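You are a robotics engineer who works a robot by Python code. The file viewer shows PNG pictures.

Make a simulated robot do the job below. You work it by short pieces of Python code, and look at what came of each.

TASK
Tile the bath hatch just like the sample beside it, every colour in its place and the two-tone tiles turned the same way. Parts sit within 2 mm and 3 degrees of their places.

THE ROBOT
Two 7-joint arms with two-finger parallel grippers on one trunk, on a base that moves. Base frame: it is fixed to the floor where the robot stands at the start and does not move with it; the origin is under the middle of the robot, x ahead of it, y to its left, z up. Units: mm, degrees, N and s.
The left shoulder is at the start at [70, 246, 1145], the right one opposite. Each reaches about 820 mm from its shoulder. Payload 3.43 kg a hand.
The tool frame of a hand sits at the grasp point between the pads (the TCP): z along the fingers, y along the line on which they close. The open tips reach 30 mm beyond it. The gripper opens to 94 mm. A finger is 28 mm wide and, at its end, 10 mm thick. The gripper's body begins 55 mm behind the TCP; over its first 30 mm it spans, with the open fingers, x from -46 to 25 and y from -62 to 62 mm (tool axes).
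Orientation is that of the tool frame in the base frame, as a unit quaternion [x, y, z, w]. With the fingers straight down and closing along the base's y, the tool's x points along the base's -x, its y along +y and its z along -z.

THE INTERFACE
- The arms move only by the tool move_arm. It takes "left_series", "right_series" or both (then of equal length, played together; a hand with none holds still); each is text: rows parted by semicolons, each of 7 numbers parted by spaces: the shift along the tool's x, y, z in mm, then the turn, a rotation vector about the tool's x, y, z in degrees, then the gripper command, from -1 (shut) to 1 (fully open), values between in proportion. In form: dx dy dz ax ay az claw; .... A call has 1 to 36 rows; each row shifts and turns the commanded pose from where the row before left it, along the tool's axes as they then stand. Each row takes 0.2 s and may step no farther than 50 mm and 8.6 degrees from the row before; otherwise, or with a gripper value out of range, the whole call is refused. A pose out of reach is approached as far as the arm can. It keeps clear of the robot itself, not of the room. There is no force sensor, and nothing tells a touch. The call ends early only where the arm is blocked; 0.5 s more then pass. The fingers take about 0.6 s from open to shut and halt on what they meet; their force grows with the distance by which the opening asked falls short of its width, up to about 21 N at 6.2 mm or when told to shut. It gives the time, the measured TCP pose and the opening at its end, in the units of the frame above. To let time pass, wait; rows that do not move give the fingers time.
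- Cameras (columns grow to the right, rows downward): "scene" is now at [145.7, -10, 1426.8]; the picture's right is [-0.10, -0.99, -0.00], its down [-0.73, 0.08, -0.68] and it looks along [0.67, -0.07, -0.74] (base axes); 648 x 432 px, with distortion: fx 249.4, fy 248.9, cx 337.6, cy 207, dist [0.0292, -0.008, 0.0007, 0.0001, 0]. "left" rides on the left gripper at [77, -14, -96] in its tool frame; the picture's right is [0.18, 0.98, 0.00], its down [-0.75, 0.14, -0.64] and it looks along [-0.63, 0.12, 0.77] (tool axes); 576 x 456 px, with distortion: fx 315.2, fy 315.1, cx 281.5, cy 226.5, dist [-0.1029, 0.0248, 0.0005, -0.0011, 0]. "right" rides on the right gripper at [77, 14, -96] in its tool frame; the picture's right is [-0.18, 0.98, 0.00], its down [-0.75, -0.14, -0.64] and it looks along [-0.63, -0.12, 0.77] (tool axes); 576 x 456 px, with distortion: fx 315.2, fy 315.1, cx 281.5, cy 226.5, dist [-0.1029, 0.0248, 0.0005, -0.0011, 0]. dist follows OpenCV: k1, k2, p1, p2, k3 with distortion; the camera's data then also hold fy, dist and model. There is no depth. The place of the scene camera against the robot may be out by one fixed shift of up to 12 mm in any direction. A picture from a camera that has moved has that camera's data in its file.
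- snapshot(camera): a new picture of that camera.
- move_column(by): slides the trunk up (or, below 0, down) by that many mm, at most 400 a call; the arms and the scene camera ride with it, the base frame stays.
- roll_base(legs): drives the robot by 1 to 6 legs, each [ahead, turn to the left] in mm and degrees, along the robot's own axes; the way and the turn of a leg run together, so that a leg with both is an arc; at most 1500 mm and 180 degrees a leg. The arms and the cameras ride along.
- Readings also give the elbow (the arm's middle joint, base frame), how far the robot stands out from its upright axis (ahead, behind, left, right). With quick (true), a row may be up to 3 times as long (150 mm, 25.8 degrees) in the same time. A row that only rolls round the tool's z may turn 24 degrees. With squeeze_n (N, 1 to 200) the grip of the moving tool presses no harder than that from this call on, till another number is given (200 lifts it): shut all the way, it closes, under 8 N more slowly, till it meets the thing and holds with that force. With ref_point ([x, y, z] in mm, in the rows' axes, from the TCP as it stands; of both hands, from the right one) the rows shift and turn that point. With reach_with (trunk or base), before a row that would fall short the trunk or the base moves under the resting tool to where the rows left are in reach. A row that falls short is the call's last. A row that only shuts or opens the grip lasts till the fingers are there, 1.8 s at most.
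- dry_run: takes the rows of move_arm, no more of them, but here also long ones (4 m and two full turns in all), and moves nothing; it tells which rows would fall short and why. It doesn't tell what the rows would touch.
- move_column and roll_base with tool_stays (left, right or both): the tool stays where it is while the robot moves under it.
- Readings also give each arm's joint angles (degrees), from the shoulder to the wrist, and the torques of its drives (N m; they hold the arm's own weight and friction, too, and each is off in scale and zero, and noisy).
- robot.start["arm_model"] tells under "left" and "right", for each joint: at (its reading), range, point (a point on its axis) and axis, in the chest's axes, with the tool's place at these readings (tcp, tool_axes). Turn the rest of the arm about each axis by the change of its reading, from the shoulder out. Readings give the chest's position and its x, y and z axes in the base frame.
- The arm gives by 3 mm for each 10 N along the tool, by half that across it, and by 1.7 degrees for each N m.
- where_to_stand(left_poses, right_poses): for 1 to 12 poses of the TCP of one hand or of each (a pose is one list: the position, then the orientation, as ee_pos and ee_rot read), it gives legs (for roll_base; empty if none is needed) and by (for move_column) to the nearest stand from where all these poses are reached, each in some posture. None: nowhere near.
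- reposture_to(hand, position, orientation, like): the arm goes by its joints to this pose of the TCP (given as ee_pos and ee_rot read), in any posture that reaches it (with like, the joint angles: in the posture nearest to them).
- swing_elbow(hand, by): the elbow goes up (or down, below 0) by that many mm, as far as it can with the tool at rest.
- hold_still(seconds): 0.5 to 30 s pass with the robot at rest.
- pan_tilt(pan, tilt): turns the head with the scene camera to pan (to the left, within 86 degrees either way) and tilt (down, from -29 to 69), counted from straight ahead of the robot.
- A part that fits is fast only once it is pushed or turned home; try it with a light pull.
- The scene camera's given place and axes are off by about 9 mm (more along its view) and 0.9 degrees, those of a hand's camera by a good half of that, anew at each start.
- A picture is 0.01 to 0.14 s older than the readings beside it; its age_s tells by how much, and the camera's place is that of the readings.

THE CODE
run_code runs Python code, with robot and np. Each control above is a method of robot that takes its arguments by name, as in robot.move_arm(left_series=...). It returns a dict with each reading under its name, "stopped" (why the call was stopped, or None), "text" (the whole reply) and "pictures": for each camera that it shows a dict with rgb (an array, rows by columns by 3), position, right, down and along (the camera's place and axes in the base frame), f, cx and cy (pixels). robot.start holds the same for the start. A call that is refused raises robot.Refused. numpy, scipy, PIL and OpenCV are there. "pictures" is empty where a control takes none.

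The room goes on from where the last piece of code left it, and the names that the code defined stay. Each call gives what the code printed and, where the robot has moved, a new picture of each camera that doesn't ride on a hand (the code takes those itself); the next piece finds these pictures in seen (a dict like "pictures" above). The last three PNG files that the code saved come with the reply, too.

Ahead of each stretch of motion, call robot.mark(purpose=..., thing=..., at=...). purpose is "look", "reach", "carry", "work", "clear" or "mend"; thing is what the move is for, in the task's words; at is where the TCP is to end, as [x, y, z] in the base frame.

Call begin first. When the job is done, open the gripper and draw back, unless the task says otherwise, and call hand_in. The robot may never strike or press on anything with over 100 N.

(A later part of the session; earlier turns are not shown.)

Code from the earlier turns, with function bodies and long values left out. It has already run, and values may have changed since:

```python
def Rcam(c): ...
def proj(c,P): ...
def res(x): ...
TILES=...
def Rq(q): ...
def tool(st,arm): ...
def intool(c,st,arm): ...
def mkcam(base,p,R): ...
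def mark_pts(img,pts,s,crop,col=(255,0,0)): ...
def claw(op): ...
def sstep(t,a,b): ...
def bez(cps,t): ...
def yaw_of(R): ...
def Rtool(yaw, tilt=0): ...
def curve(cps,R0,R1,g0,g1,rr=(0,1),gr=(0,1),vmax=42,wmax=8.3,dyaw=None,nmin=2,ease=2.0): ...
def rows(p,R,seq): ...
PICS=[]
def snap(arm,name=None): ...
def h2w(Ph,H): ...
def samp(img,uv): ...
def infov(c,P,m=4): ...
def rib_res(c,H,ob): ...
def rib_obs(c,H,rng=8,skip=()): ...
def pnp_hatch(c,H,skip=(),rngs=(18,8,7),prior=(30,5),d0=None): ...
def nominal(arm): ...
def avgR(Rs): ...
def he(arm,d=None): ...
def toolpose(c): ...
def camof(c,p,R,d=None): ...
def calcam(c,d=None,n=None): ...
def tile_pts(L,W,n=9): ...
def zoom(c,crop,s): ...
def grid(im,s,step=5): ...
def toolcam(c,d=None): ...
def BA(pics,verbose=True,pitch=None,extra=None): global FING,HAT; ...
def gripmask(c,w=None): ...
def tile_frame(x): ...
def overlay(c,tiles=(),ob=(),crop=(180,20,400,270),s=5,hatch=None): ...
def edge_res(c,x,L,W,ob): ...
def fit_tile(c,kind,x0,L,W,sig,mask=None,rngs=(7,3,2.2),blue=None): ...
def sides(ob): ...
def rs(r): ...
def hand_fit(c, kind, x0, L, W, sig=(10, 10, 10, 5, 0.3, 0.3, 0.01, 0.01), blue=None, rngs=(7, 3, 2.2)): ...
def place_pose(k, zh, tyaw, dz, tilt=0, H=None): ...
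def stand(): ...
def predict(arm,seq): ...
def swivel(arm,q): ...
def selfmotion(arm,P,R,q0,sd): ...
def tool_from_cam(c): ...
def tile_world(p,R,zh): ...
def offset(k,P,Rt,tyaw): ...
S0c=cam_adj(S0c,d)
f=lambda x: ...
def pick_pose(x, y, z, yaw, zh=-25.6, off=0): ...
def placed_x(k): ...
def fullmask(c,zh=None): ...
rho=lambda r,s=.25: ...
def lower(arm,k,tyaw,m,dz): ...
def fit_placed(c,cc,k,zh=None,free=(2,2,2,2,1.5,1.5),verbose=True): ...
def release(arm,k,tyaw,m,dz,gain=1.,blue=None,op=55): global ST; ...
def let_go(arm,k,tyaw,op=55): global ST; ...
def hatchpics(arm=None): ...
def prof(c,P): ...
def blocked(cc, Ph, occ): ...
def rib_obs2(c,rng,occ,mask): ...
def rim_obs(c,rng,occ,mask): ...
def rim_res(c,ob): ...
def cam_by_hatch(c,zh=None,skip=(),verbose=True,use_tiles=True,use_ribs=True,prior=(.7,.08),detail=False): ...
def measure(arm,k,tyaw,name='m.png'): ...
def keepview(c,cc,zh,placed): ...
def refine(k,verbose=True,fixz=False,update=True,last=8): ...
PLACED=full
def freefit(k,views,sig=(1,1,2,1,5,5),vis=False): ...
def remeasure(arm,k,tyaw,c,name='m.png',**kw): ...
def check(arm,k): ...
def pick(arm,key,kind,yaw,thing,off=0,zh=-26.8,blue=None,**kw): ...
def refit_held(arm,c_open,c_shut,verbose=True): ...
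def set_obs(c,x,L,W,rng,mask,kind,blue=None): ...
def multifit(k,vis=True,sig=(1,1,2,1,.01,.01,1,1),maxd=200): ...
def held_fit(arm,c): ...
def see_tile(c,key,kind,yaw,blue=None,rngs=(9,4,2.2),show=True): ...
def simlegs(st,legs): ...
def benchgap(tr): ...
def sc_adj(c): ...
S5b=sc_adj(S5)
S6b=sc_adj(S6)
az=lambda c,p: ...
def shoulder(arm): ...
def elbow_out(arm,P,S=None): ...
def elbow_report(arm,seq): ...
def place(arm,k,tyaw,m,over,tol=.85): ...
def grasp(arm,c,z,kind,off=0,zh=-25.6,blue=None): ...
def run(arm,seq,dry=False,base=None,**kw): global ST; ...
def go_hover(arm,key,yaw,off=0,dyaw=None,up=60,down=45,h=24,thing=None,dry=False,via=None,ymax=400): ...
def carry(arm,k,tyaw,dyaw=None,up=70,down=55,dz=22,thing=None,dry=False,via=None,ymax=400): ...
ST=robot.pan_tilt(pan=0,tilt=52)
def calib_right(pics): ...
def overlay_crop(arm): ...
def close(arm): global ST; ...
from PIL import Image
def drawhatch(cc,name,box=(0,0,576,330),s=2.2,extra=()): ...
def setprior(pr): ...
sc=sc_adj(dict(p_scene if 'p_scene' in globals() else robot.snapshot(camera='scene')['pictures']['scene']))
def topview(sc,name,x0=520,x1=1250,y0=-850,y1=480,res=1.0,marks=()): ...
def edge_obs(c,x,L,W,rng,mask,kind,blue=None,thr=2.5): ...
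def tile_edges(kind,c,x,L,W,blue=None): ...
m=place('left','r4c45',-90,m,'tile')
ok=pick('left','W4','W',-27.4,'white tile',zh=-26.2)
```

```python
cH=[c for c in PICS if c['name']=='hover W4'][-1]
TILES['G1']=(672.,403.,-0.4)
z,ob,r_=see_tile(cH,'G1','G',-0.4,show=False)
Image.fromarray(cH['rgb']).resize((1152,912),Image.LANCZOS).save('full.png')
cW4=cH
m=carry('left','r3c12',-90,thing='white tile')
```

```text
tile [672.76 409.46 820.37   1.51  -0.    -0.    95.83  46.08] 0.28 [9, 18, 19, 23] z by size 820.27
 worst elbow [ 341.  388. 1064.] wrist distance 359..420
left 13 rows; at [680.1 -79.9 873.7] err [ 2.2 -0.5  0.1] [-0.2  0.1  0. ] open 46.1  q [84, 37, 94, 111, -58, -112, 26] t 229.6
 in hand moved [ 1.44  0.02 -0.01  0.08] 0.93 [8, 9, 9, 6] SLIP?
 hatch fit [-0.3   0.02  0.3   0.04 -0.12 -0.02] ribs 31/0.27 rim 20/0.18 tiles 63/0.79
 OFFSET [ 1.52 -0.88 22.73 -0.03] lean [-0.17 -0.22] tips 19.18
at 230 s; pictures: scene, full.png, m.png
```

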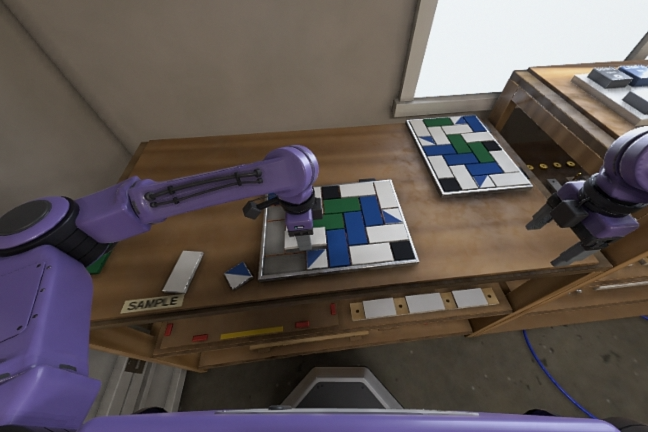

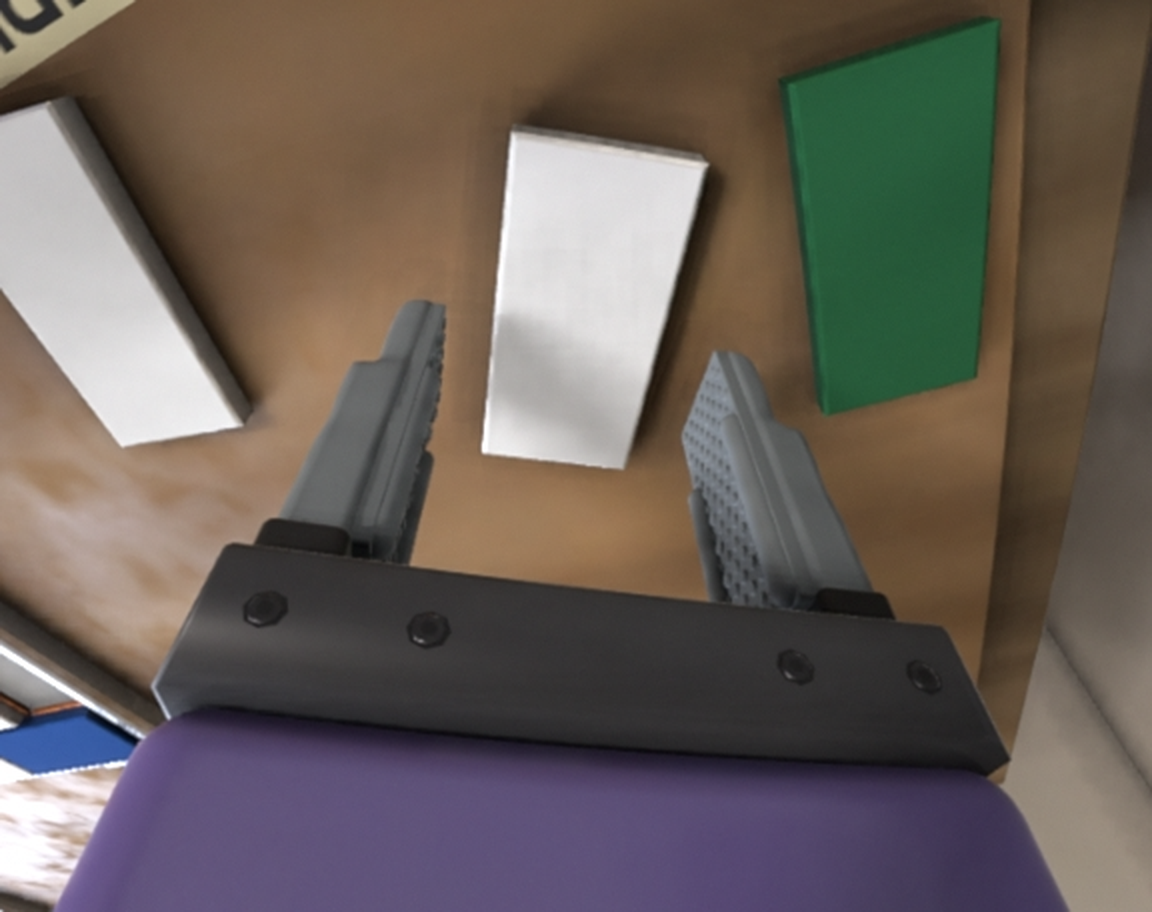

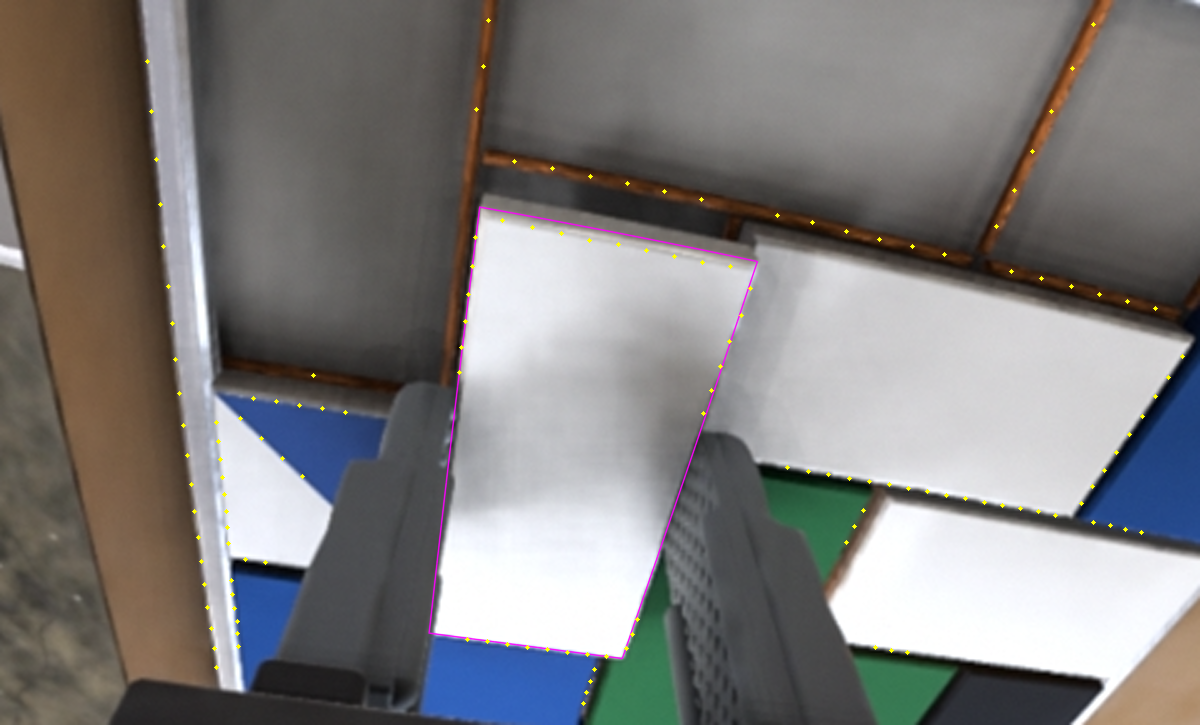

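```python
cc=cam_by_hatch(m['c'],m['z'],detail=True)
cc2=cam_by_hatch(m['c'],m['z'],use_tiles=False); p,R=tool_from_cam(cc2); print(offset('r3c12',*tile_world(p,R,m['z']),-90))
drawhatch(cc2,'h.png')
```

```text
hatch fit [-0.3   0.02  0.3   0.04 -0.12 -0.02] ribs 31/0.27 rim 20/0.18 tiles 63/0.79
    r0c01 [([1.0, 0.0], -0.77)]
    c1r12 [([0.0, -1.0], -0.49), ([1.0, 0.0], -0.4)]
    c2r01 [([0.0, -1.0], -0.52)]
    r2c23 [([0.0, -1.0], 0.72)]
    r4c2 [([-1.0, 0.0], -0.65), ([-0.7, 0.7], -0.68), ([0.0, 1.0], 0.61), ([1.0, 0.0], 0.35)]
    c3r34 [([-1.0, 0.0], -0.88), ([1.0, 0.0], 0.86)]
 hatch fit [-0.44  0.05  0.34  0.01 -0.09  0.  ] ribs 31/0.18 rim 20/0.16 tiles 0
[ 1.47 -0.89 22.81 -0.03]
at 230 s; pictures: h.png
```

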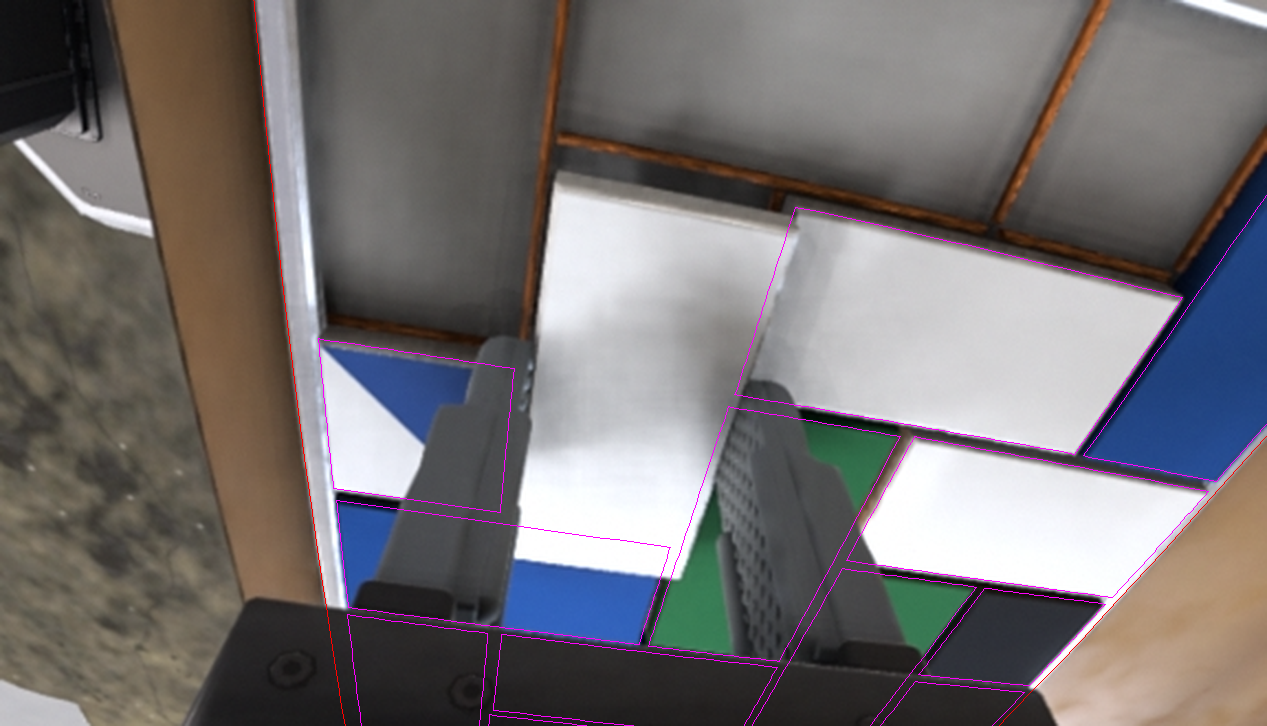

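```python
TILES['G1']=(672.8,409.5,1.5)
m=place('left','r3c12',-90,m,'tile')
```

```text
left 3 rows; at [678.4 -78.2 863.1] err [ 0.5  1.2 -1. ] [ 0.3 -0.2 -0. ] open 46.1  q [83, 37, 93, 111, -60, -111, 26] t 230.5
 in hand moved [ 0.41  0.1  -0.    0.06] 0.25 [8, 9, 9, 6] 
 hatch fit [-0.03 -1.05  0.41 -0.01 -0.09 -0.03] ribs 23/0.38 rim 19/0.31 tiles 53/0.72
 OFFSET [ 0.41 -0.17 12.53 -0.05] lean [0.18 0.21] tips 8.98
 hatch fit [ 0.06 -1.13  0.39 -0.02 -0.08 -0.04] ribs 31/0.24 rim 18/0.33 tiles 40/0.88
 tips 8.97 opening 54.9
 placed r3c12 [-0.53 -0.38  7.76  0.27] tilt [ 0.12 -0.31] 0.26 [9, 9, 19, 6]
 refined r3c12 [-0.46 -0.52  7.35  0.2 ] views 1 res 0.36
at 231 s; pictures: scene, m2.png, rel.png
```

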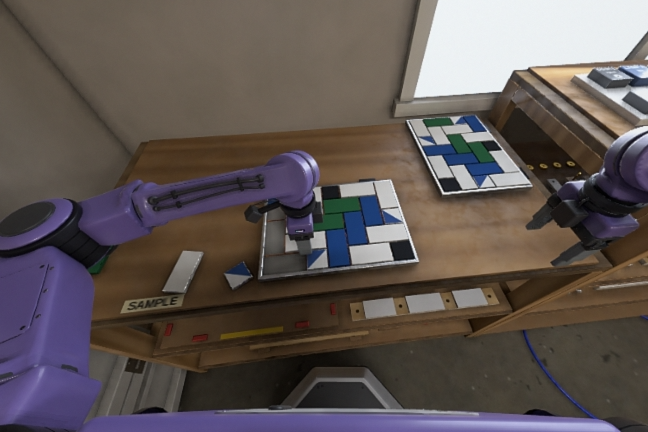

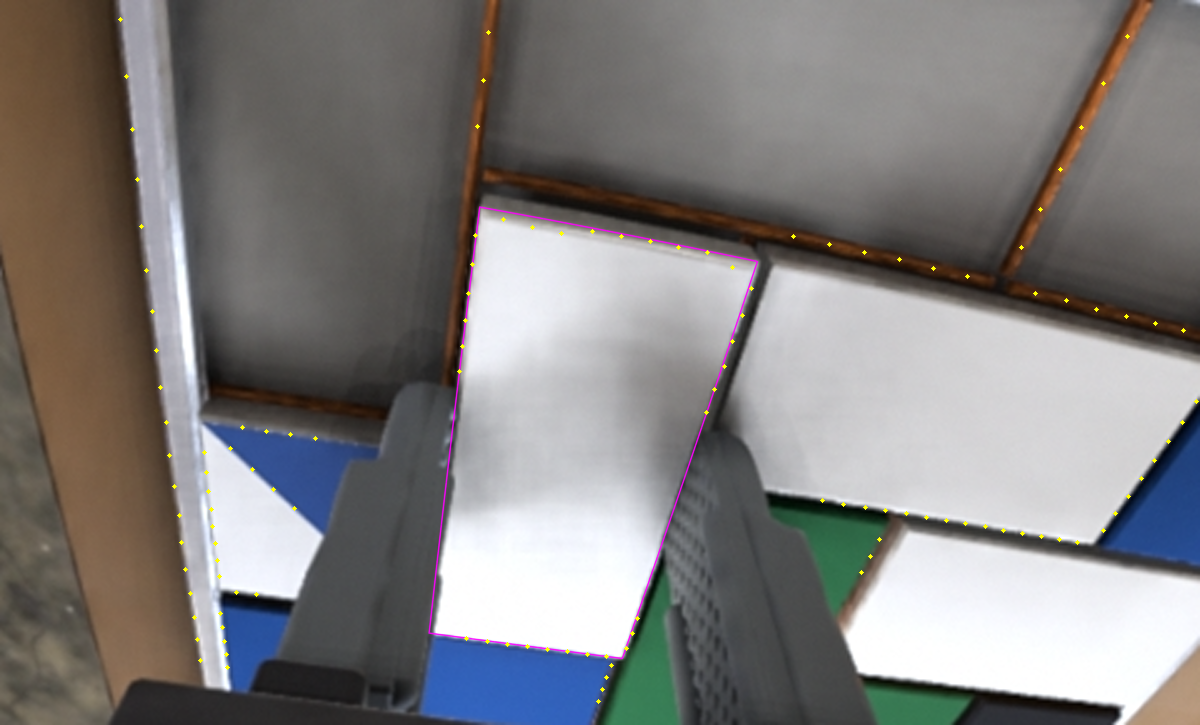

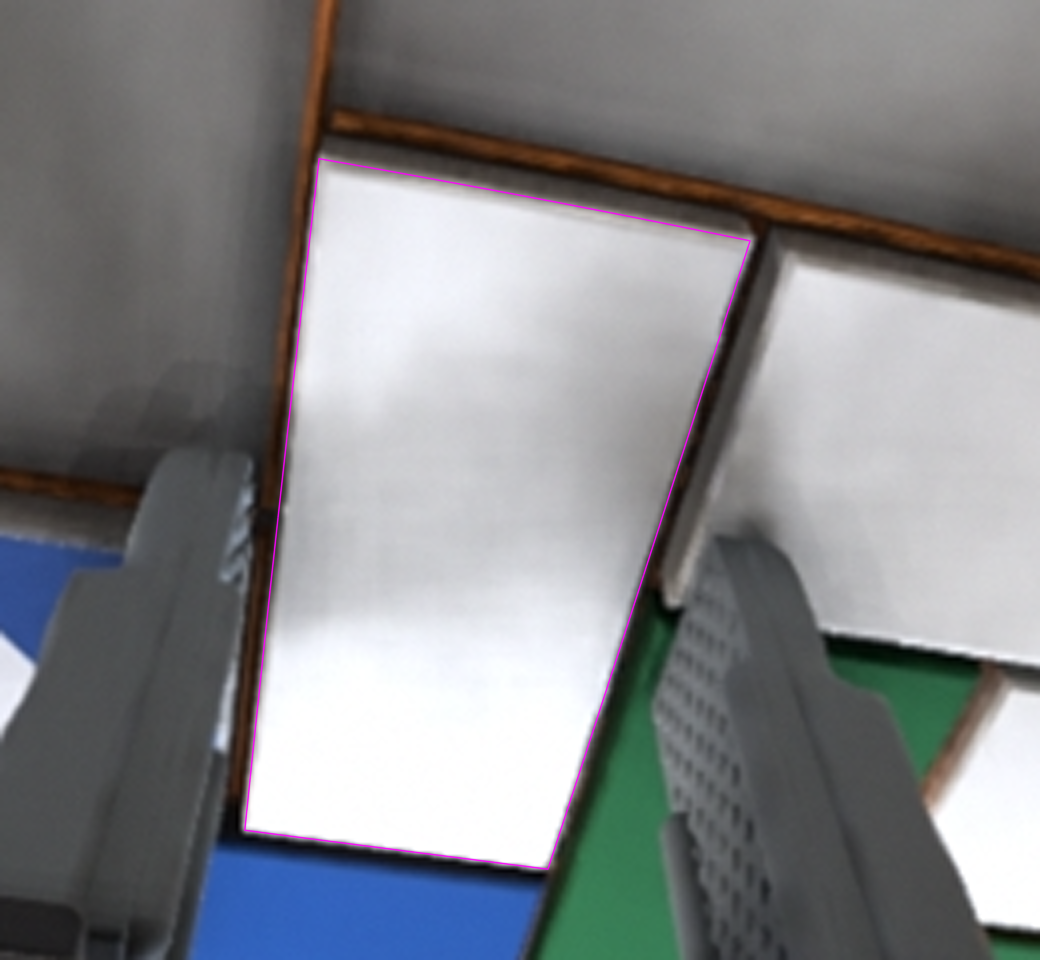

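```python
L=[]
for n,v in list(globals().items()):
    if isinstance(v,dict) and 'rgb' in v and getattr(v['rgb'],'shape',(0,0))[1]==648: L.append((n,np.round(v['position']),np.round(v['along'],2)))
    elif isinstance(v,dict) and 'pictures' in v and isinstance(v['pictures'],dict) and 'scene' in v['pictures']: s=v['pictures']['scene']; L.append((n+'[pictures]',np.round(s['position']),np.round(s['along'],2)))
    elif isinstance(v,list) and v and isinstance(v[0],dict) and 'rgb' in v[0]: L.append((n,len(v)))
for l in L: print(l)
for c in PICS:
    if c['arm']=='left': print(c['name'],np.round(c['position']),np.round(c['along'],2)) if (c['name'] or '').startswith('hover') or c['name'] is None or 'park' in (c['name'] or '') else None
```

```text
('S0', array([ 146.,  -10., 1427.]), array([ 0.67, -0.07, -0.74]))
('ps', 2)
('C0', 3)
('S0a', array([ 143.,   -5., 1430.]), array([ 0.67, -0.06, -0.74]))
('S1', array([  68., -101., 1436.]), array([ 0.13, -0.73, -0.67]))
('S2', array([ 361., -227., 1420.]), array([ 0.61, -0.12, -0.79]))
('PICS', 112)
('S0b', array([ 145.,   -3., 1426.]), array([ 0.67, -0.06, -0.74]))
('S3', array([ 362., -227., 1349.]), array([ 0.61, -0.12, -0.79]))
('S3b', array([ 358., -219., 1353.]), array([ 0.6 , -0.12, -0.79]))
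('S0c', array([ 140.,   -5., 1430.]), array([ 0.67, -0.06, -0.74]))
('S4', array([ 360., -226., 1351.]), array([ 0.61, -0.12, -0.79]))
('S4b', array([ 356., -219., 1355.]), array([ 0.6 , -0.12, -0.79]))
('S5', array([ 331., -177., 1335.]), array([ 0.47,  0.07, -0.88]))
('S6', array([ 321.,   71., 1333.]), array([ 0.41,  0.23, -0.88]))
('S5b', array([ 327., -173., 1339.]), array([ 0.46,  0.08, -0.88]))
('S6b', array([ 316.,   74., 1337.]), array([ 0.41,  0.23, -0.88]))
('S7', array([ 375., -152., 1352.]), array([ 0.62, -0.03, -0.79]))
('S7b', array([ 366., -144., 1350.]), array([ 0.62, -0.03, -0.78]))
('RP', 3)
('sc', array([ 372., -147., 1357.]), array([ 0.61, -0.02, -0.79]))
hoverG2 [938. -68. 965.] [ 0.59 -0.25 -0.77]
hover r1c34 [767. -94. 967.] [ 0.17 -0.62 -0.77]
hover K1 [1034.  -78.  963.] [ 0.64  0.04 -0.77]
hover T2 [965.   1. 966.] [ 0.65 -0.   -0.76]
hover W7 [ 915. -450.  960.] [ 0.29  0.58 -0.76]
hover W6 [1025. -285.  968.] [ 0.44 -0.46 -0.77]
hover K2 [1012. -144.  966.] [ 0.34 -0.54 -0.77]
hover B4 [1087.  239.  967.] [-0.03 -0.64 -0.77]
hover W1 [959. 457. 967.] [ 0.57 -0.3  -0.76]
hover W2 [812.  82. 968.] [ 0.61  0.21 -0.77]
hover B1 [797. 309. 966.] [ 0.6   0.23 -0.77]
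hover B2 [834. 238. 966.] [ 0.57 -0.29 -0.77]
hover W3 [675.  96. 965.] [ 0.62  0.17 -0.77]
hover W4 [600. 344. 968.] [ 0.61 -0.19 -0.77]
at 231 s; pictures: none, as the robot has not moved
```

```python
def drawlines(c,lines,name,s=2):
    from PIL import ImageDraw
    im=Image.fromarray(c['rgb']); im=im.resize((im.width*s,im.height*s),Image.LANCZOS)
    im=Image.fromarray((255*(np.asarray(im)/255.)**.65).astype(np.uint8)); d=ImageDraw.Draw(im)
    for (a,b),col in lines:
        Q=np.linspace(a,b,60); q=(Q-c['position'])@Rcam(c); ok=(q[:,2]>0)&(np.hypot(q[:,0],q[:,1])/np.maximum(q[:,2],1e-6)<1.7); uv=(proj(c,Q)+.5)*s
        for i in range(59):
            if ok[i] and ok[i+1]: d.line([tuple(uv[i]),tuple(uv[i+1])],fill=col)
    im.save(name)
ln=[(([585,475,0],[585,475,1500]),(255,0,0)),(([640,475,0],[640,475,1500]),(0,255,0)),(([672,409,820],[672,409,1150]),(255,255,0))]
drawlines(S0c,ln,'a.png'); drawlines(S6b,ln,'b.png'); drawlines(S5b,ln,'c.png')
```

```text
at 231 s; pictures: a.png, b.png, c.png
```

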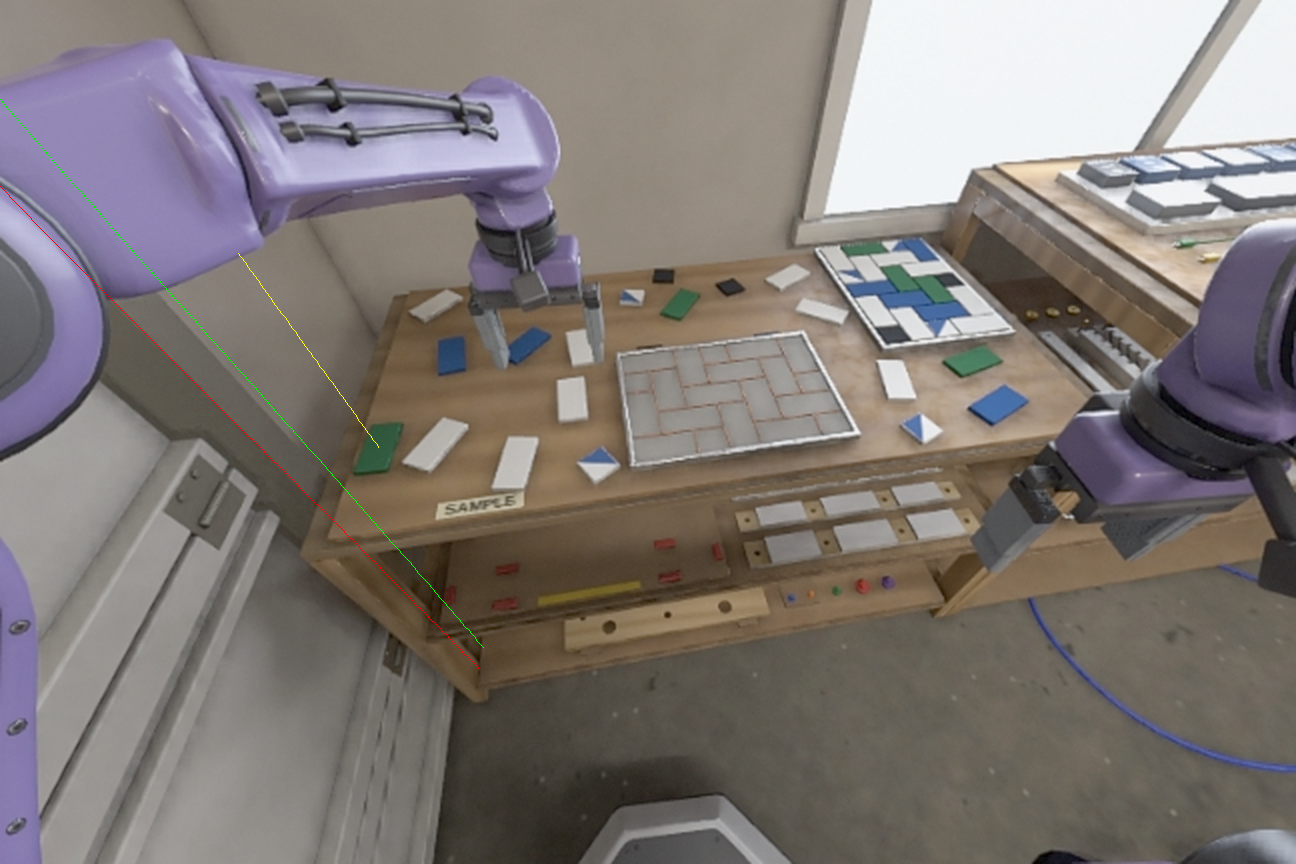

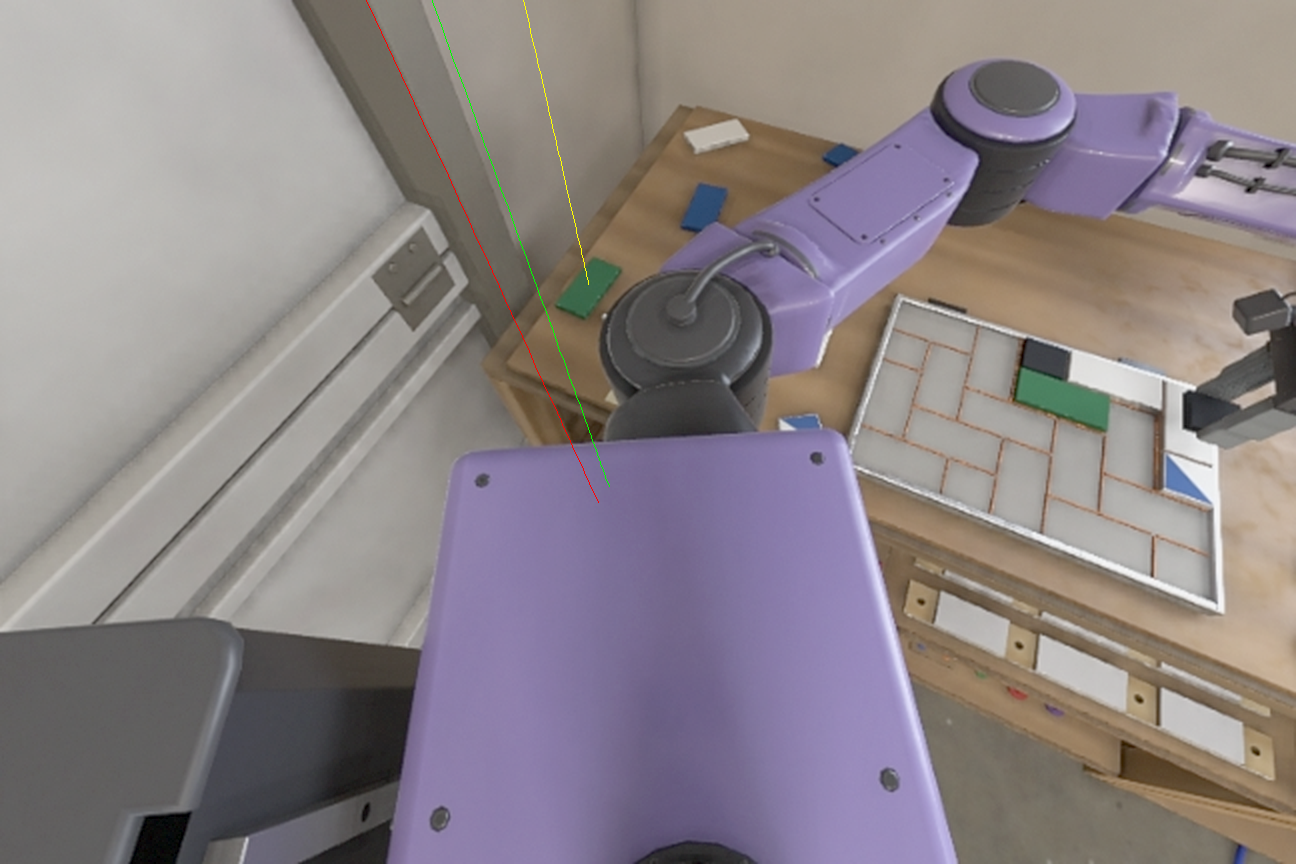

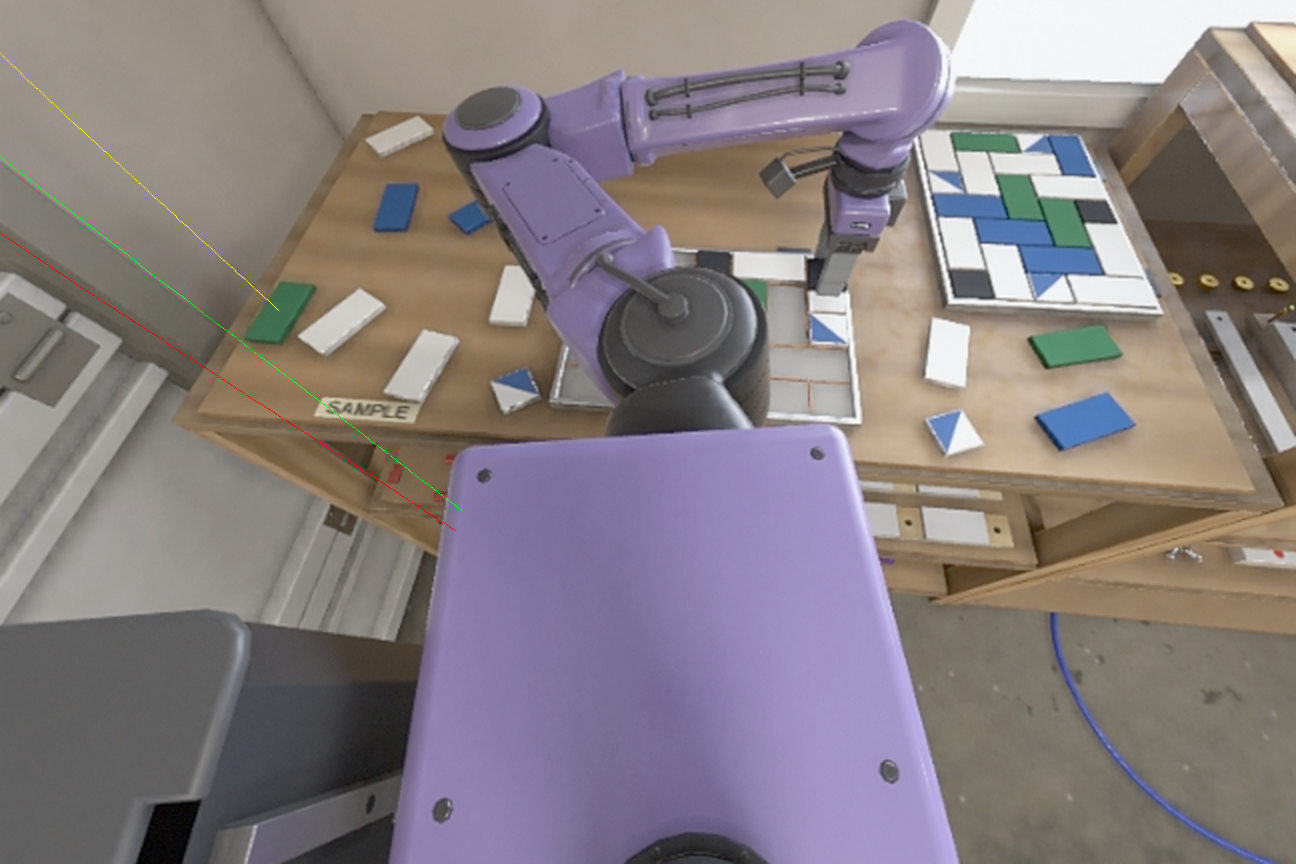

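```python
from scipy.ndimage import map_coordinates, gaussian_filter1d
import matplotlib; matplotlib.use('Agg'); import matplotlib.pyplot as plt
fig,ax=plt.subplots(1,2,figsize=(14,7))
for c,zs,col in ((S0c,(900,1000),'r'),(S6b,(930,1150),'g'),(S5b,(880,960),'b'),(sc,(860,900),'m')):
    P0=np.array(c['position']); az0=np.degrees(np.arctan2(478-P0[1],635-P0[0])); D=np.hypot(478-P0[1],635-P0[0])
    az=np.arange(az0-10,az0+14,.05); prof_=[]
    for a in az:
        Q=np.c_[np.full(30,P0[0]+D*np.cos(np.radians(a))),np.full(30,P0[1]+D*np.sin(np.radians(a))),np.linspace(*zs,30)]
        uv=proj(c,Q); ok=(uv[:,0]>0)&(uv[:,1]>0)
        prof_.append(np.median(map_coordinates(c['rgb'].mean(2),[uv[ok,1],uv[ok,0]],order=1)) if ok.sum()>3 else np.nan)
    prof_=np.array(prof_); ax[0].plot(az-az0,prof_,col)
    g=np.abs(np.gradient(gaussian_filter1d(prof_,3)))
    pk=[i for i in range(1,len(g)-1) if g[i]>g[i-1] and g[i]>=g[i+1] and g[i]>.25]
    print(col,[(round(az[i]-az0,2),round(g[i],2)) for i in pk])
    for i in pk:
        a=np.radians(az[i]); ax[1].plot([P0[0],P0[0]+1200*np.cos(a)],[P0[1],P0[1]+1200*np.sin(a)],col,lw=min(2,g[i]*1.5))
ax[1].set_xlim(480,760); ax[1].set_ylim(380,660); ax[1].set_aspect('equal'); ax[1].grid(); plt.savefig('a.png',dpi=90)
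```

```text
Traceback (most recent call last):
  File "code122", line 2, in <module>
    import matplotlib; matplotlib.use('Agg'); import matplotlib.pyplot as plt
    ^^^^^^^^^^^^^^^^^
ModuleNotFoundError: No module named 'matplotlib'
at 231 s; pictures: none, as the robot has not moved
```

```python
from PIL import ImageDraw
im=Image.new('RGB',(900,900),'white'); d=ImageDraw.Draw(im); tf=lambda x,y:((x-480)*3,(680-y)*3)
for x in range(500,780,20): d.line([tf(x,380),tf(x,680)],fill=(225,225,225)); d.text(tf(x,386),str(x),fill=(0,0,0))
for y in range(400,680,20): d.line([tf(480,y),tf(780,y)],fill=(225,225,225)); d.text(tf(481,y),str(y),fill=(0,0,0))
strips=[]
for c,zs,col in ((S0c,(900,1000),'red'),(S6b,(930,1150),'green'),(S5b,(880,960),'blue'),(sc,(860,900),'magenta')):
    P0=np.array(c['position']); az0=np.degrees(np.arctan2(478-P0[1],635-P0[0])); D=np.hypot(478-P0[1],635-P0[0])
    az=np.arange(az0-10,az0+14,.05); prof_=[]; st=[]
    for a in az:
        Q=np.c_[np.full(100,P0[0]+D*np.cos(np.radians(a))),np.full(100,P0[1]+D*np.sin(np.radians(a))),np.linspace(*zs[::-1],100)]
        uv=proj(c,Q); ok=(uv[:,0]>0)&(uv[:,1]>0); v=map_coordinates(c['rgb'].mean(2),[uv[:,1],uv[:,0]],order=1); st.append(v)
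        prof_.append(np.median(v[ok]) if ok.sum()>3 else np.nan)
    strips.append(np.array(st).T[:,::-1])
    g=np.abs(np.gradient(gaussian_filter1d(np.array(prof_),3)))
    pk=[i for i in range(1,len(g)-1) if g[i]>g[i-1] and g[i]>=g[i+1] and g[i]>.25]
    print(col,[(round(az[i]-az0,2),round(g[i],2)) for i in pk])
    for i in pk:
        a=np.radians(az[i]); d.line([tf(P0[0],P0[1]),tf(P0[0]+1200*np.cos(a),P0[1]+1200*np.sin(a))],fill=col,width=1)
im.save('a.png'); Image.fromarray(np.clip(np.vstack(strips)*1.6,0,255).astype(np.uint8)).resize((960,800)).save('b.png')
```

```text
red [(np.float64(-6.0), np.float64(0.25)), (np.float64(-5.4), np.float64(0.31)), (np.float64(-4.1), np.float64(0.32)), (np.float64(-2.8), np.float64(0.3)), (np.float64(0.25), np.float64(2.21)), (np.float64(2.85), np.float64(1.36)), (np.float64(4.95), np.float64(0.93)), (np.float64(5.8), np.float64(5.17)), (np.float64(6.9), np.float64(4.08)), (np.float64(7.6), np.float64(1.82)), (np.float64(8.1), np.float64(0.81)), (np.float64(8.85), np.float64(0.45)), (np.float64(10.0), np.float64(0.48)), (np.float64(10.7), np.float64(0.36)), (np.float64(11.15), np.float64(0.43)), (np.float64(12.3), np.float64(1.07))]
green [(np.float64(0.25), np.float64(2.46)), (np.float64(4.3), np.float64(1.46)), (np.float64(8.4), np.float64(1.21)), (np.float64(9.1), np.float64(0.5)), (np.float64(9.8), np.float64(6.31)), (np.float64(10.65), np.float64(1.22)), (np.float64(11.9), np.float64(0.41))]
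blue [(np.float64(-4.8), np.float64(0.32)), (np.float64(-4.35), np.float64(0.28)), (np.float64(-0.25), np.float64(1.47)), (np.float64(3.05), np.float64(1.81)), (np.float64(4.55), np.float64(1.02)), (np.float64(5.4), np.float64(8.16)), (np.float64(6.15), np.float64(0.49)), (np.float64(6.75), np.float64(6.69)), (np.float64(7.3), np.float64(0.29)), (np.float64(7.85), np.float64(0.47)), (np.float64(12.8), np.float64(7.63))]
magenta [(np.float64(-8.1), np.float64(0.35)), (np.float64(-0.45), np.float64(3.12)), (np.float64(2.8), np.float64(0.27)), (np.float64(3.25), np.float64(0.83)), (np.float64(3.7), np.float64(0.26)), (np.float64(4.3), np.float64(0.43)), (np.float64(5.2), np.float64(0.27))]
at 231 s; pictures: a.png, b.png
```

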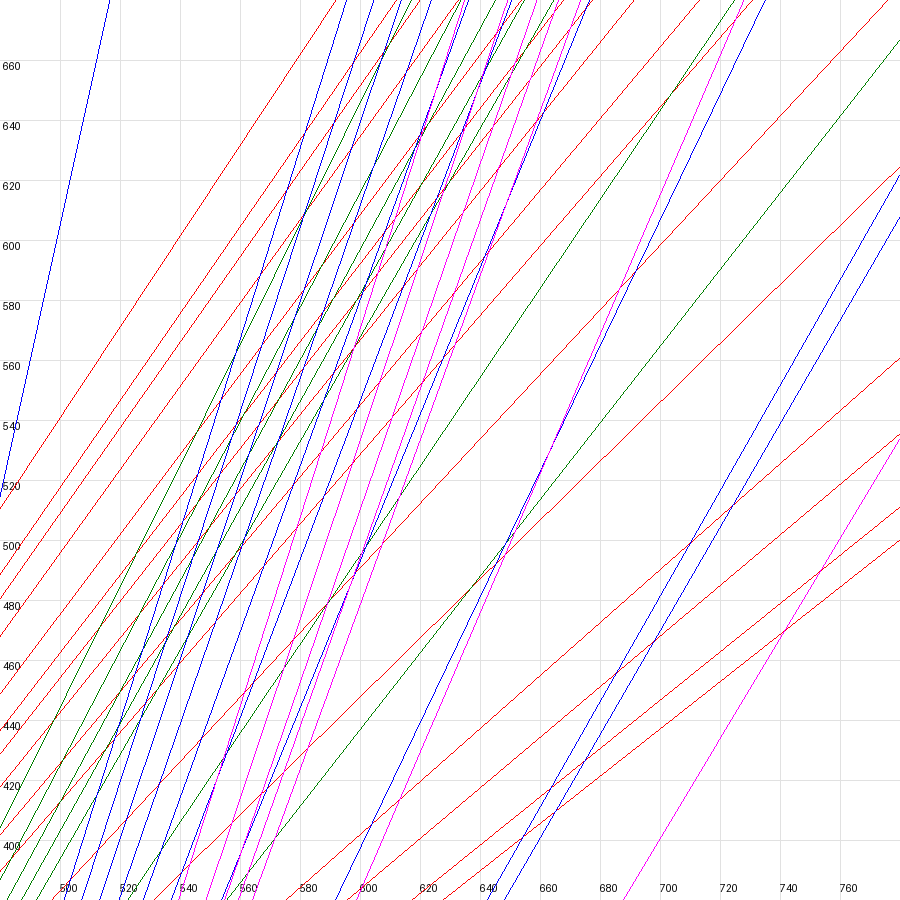

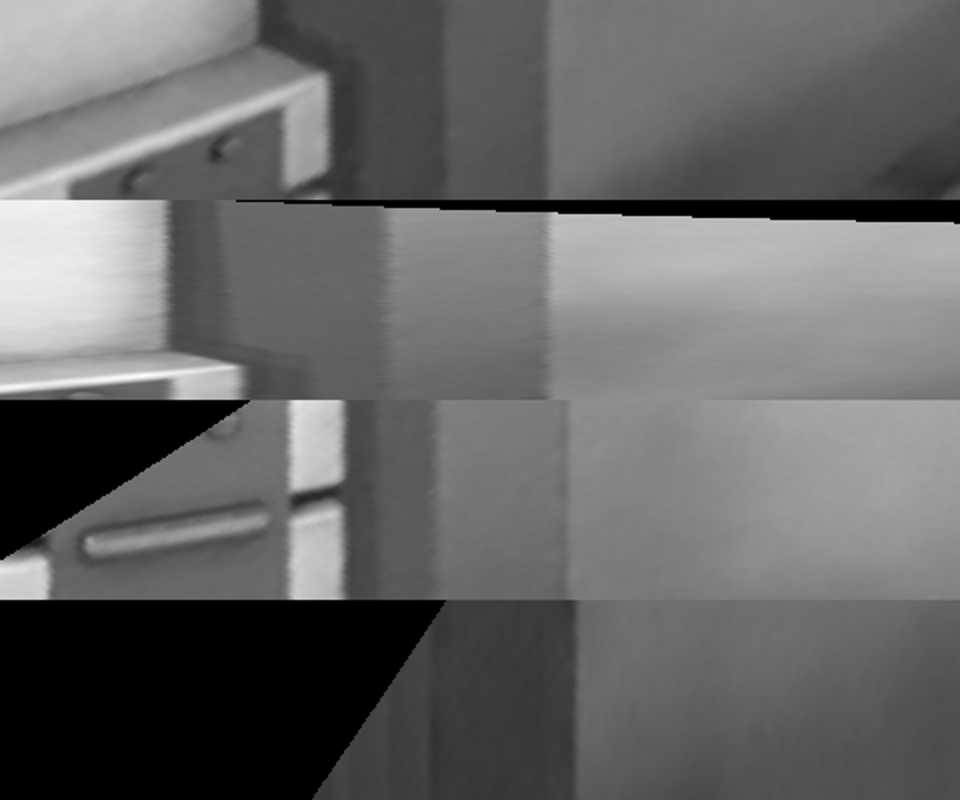

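```python
ok=pick('left','G1','G',1.5,'green tile',off=10,zh=-26.2,down=35); print(ok, ST['left_elbow'] if 'left_elbow' in ST else '')
```

```text
worst elbow [ 347.  386. 1077.] wrist distance 364..483
left 16 rows; at [681.9 409.6 870.2] err [-0.9 -0.2  0.2] [ 0.  -0.1 -0.1] open 64.2  q [95, 92, 82, 91, -57, -106, 36] t 234.8
 tile [673.58 410.   820.     1.35   0.    -0.    95.75  46.11] 0.14 [9, 9, 19, 19] z by size 819.55
left 4 rows; at [683.1 410.3 847.2] err [-0.5  0.1  1. ] [ 0.1 -0.1  0. ] open 59.8  q [94, 91, 80, 90, -59, -101, 34] t 236.1
 open [-11.33  -1.07 -26.66  -0.03  -0.28  -0.04  95.8   46.15] 0.2 [9, 18, 19, 19]
 depth open -26.57 by bench -26.15 -> held [-11.37  -0.   -25.88   0.14  -0.01  -0.    95.82  46.12] 0.19 [8, 18, 8, 8]
 opening 46.0
True [351.9, 386.7, 1073.3]
at 237 s; pictures: scene, hover.png, grip.png
```

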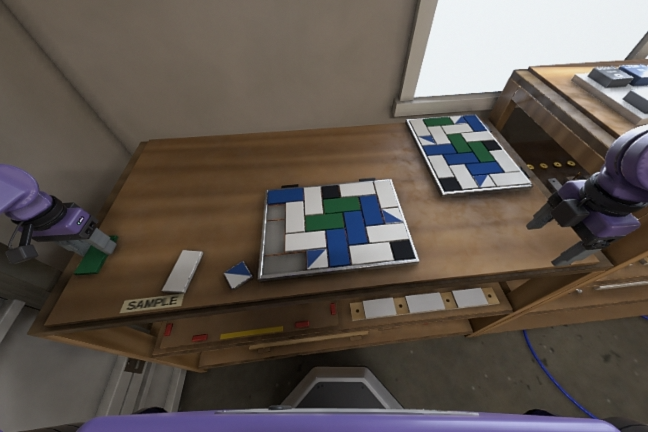

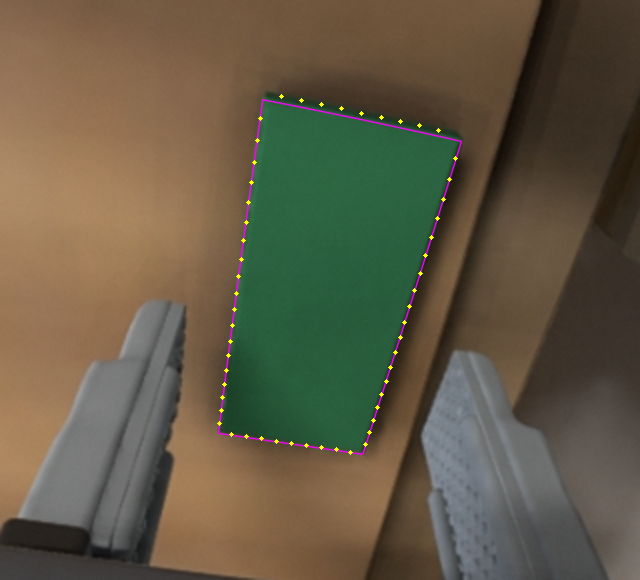

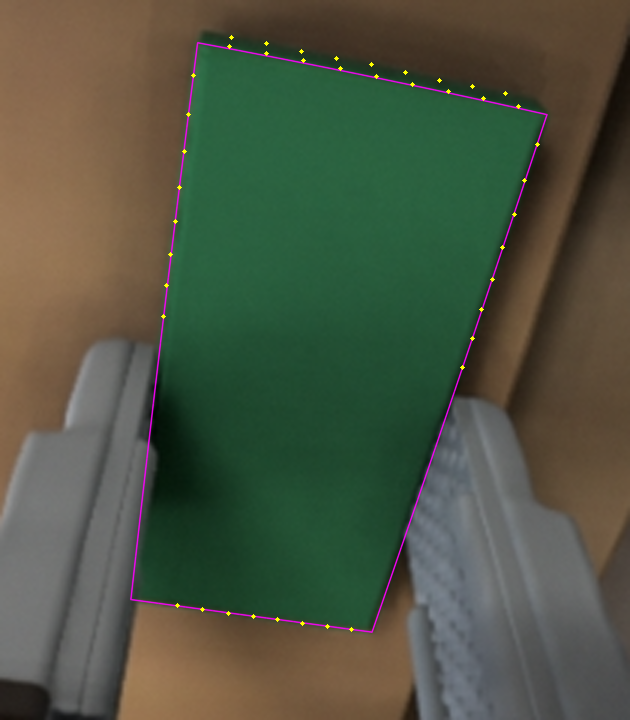

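```python
m=carry('left','c0r23',0,thing='green tile')
```

```text
worst elbow [ 349.  387. 1074.] wrist distance 388..484
left 13 rows; at [709.5  -3.  873.2] err [ 0.9 -1.   0.2] [ 0.1  0.1 -0.1] open 46.1  q [95, 48, 82, 110, -56, -102, 100] t 240.3
 in hand moved [-0.01 -0.12  0.   -0.03] 0.23 [8, 18, 9, 8] 
 hatch fit [-0.09  0.1   0.05 -0.04  0.03 -0.06] ribs 18/0.49 rim 8/0.29 tiles 67/0.66
 OFFSET [ 1.43 -0.03 22.27 -0.16] lean [-0.08  0.2 ] tips 18.13
at 240 s; pictures: scene, m.png
```

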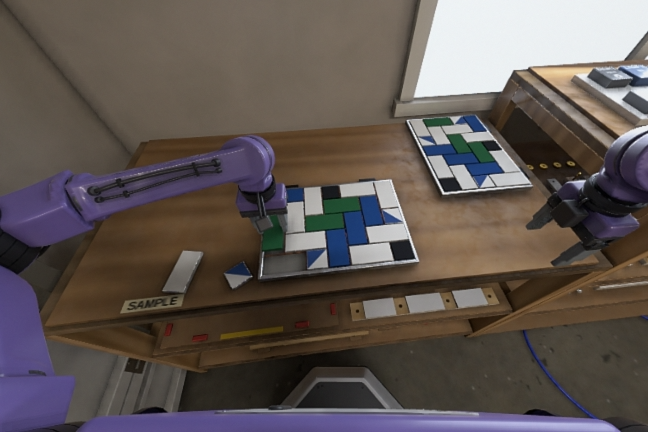

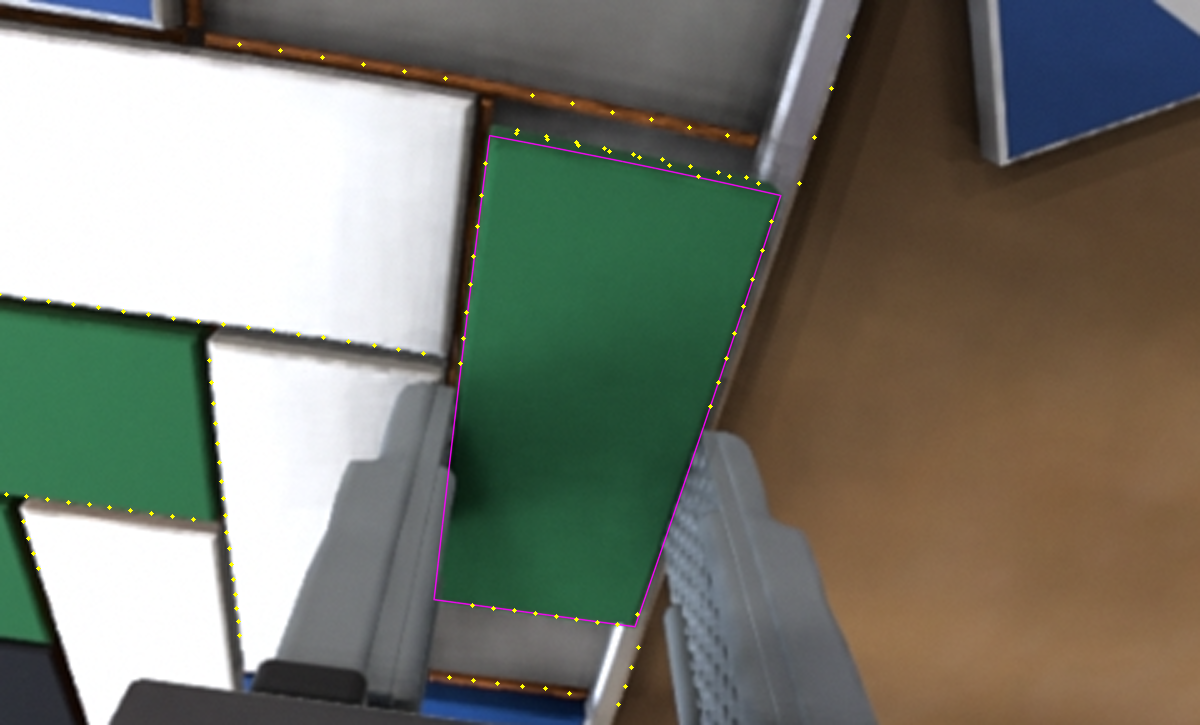

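```python
cc=cam_by_hatch(m['c'],m['z'],detail=True)
cc2=cam_by_hatch(m['c'],m['z'],use_tiles=False); p,R=tool_from_cam(cc2); print(offset('c0r23',*tile_world(p,R,m['z']),0))
keepview(m['c'],cc2,m['z'],PLACED)
for k in ['r3c12','c1r12','r2c23']: multifit(k,vis=False)
```

```text
hatch fit [-0.09  0.1   0.05 -0.04  0.03 -0.06] ribs 18/0.49 rim 8/0.29 tiles 67/0.66
    c1r12 [([0.0, -1.0], -0.32)]
    c2r01 [([0.0, -1.0], -0.28)]
    r2c23 [([0.0, -1.0], 0.56)]
    c3r34 [([1.0, 0.0], -0.32)]
    r3c12 [([0.0, 1.0], -0.94), ([1.0, 0.0], 0.31)]
 hatch fit [-0.07 -0.06  0.34 -0.03  0.03 -0.06] ribs 18/0.37 rim 8/0.16 tiles 0
[ 1.41 -0.18 22.55 -0.16]
r3c12 [-0.53  0.03  8.5   0.3 ] size [95.92 46.09] +- [0.2  0.61 0.67 0.2  0.01 0.01 0.92 0.36] 0.41
    released r3c12 [([0.0, -1.0], -0.04), ([0.0, 1.0], 0.35), ([1.0, 0.0], 0.33)]
    over c0r23 [([0.0, 1.0], -0.27), ([1.0, 0.0], -0.11)]
c1r12 [ 0.29 -0.63  7.75  0.39] size [96.15 46.07] +- [0.19 0.06 0.28 0.11 0.01 0.01 0.38 0.32] 0.12
    released c1r12 [([0.0, -1.0], 0.05), ([0.0, 1.0], 0.21)]
    over c2r01 [([0.0, 1.0], -0.12), ([1.0, 0.0], 0.04)]
    over c2r01 [([0.0, 1.0], 0.04), ([1.0, 0.0], 0.02)]
    released c2r01 [([0.0, 1.0], 0.04), ([1.0, 0.0], 0.07)]
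    released r2c23 [([-1.0, 0.0], -0.0)]
    over r3c12 [([0.0, -1.0], 0.05), ([1.0, 0.0], -0.08)]
    over r3c12 [([0.0, -1.0], 0.15), ([1.0, 0.0], -0.04)]
    released r3c12 [([0.0, -1.0], 0.06), ([1.0, 0.0], 0.1)]
    over c0r23 [([0.0, -1.0], -0.35)]
r2c23 [-0.39  0.21  8.02 -0.02] size [95.95 46.22] +- [0.11 0.11 0.22 0.15 0.01 0.01 0.26 0.22] 0.25
    released r2c23 [([0.0, -1.0], 0.01), ([0.0, 1.0], -0.03), ([1.0, 0.0], 0.23)]
    over r4c2 [([-1.0, 0.0], -0.23), ([0.0, -1.0], -0.14), ([1.0, 0.0], -0.06)]
    over r4c2 [([-1.0, 0.0], -0.25), ([0.0, -1.0], -0.35), ([1.0, 0.0], -0.13)]
    released r4c2 [([-1.0, 0.0], -0.04), ([0.0, -1.0], -0.21), ([1.0, 0.0], -0.18)]
    released c3r34 [([-1.0, 0.0], -0.16)]
    over r4c45 [([-1.0, 0.0], 0.11), ([0.0, -1.0], 0.79)]
    over r4c45 [([-1.0, 0.0], 0.0), ([0.0, -1.0], 0.91)]
    released r4c45 [([-1.0, 0.0], 0.27), ([0.0, -1.0], 0.99)]
    over r3c12 [([0.0, -1.0], 0.71)]
    over c0r23 [([0.0, -1.0], 0.18)]
at 240 s; pictures: none, as the robot has not moved
```

```python
m=place('left','c0r23',0,m,'tile')
```

```text
left 3 rows; at [707.5  -1.5 864.5] err [-1.1  0.5  0.4] [-0.1  0.1  0.3] open 46.1  q [94, 49, 81, 111, -58, -101, 100] t 241.3
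 in hand moved [ 0.03 -0.19  0.   -0.04] 0.16 [8, 18, 9, 8] 
 hatch fit [ 0.42 -0.41 -0.44 -0.02 -0.   -0.08] ribs 6/0.32 rim 12/0.14 tiles 58/0.83
 OFFSET [ 0.15  0.4  13.43  0.38] lean [-0.08 -0.19] tips 9.29
 hatch fit [ 0.34 -0.44 -0.45 -0.03 -0.01 -0.07] ribs 12/0.18 rim 13/0.31 tiles 53/0.81
 tips 9.18 opening 55.3
 placed c0r23 [-0.06 -0.22  7.46 -0.04] tilt [-0.27 -0.63] 0.12 [9, 9, 19, 11]
 refined c0r23 [ 0.19 -0.23  7.35  0.  ] views 1 res 0.12
at 242 s; pictures: scene, m2.png, rel.png
```

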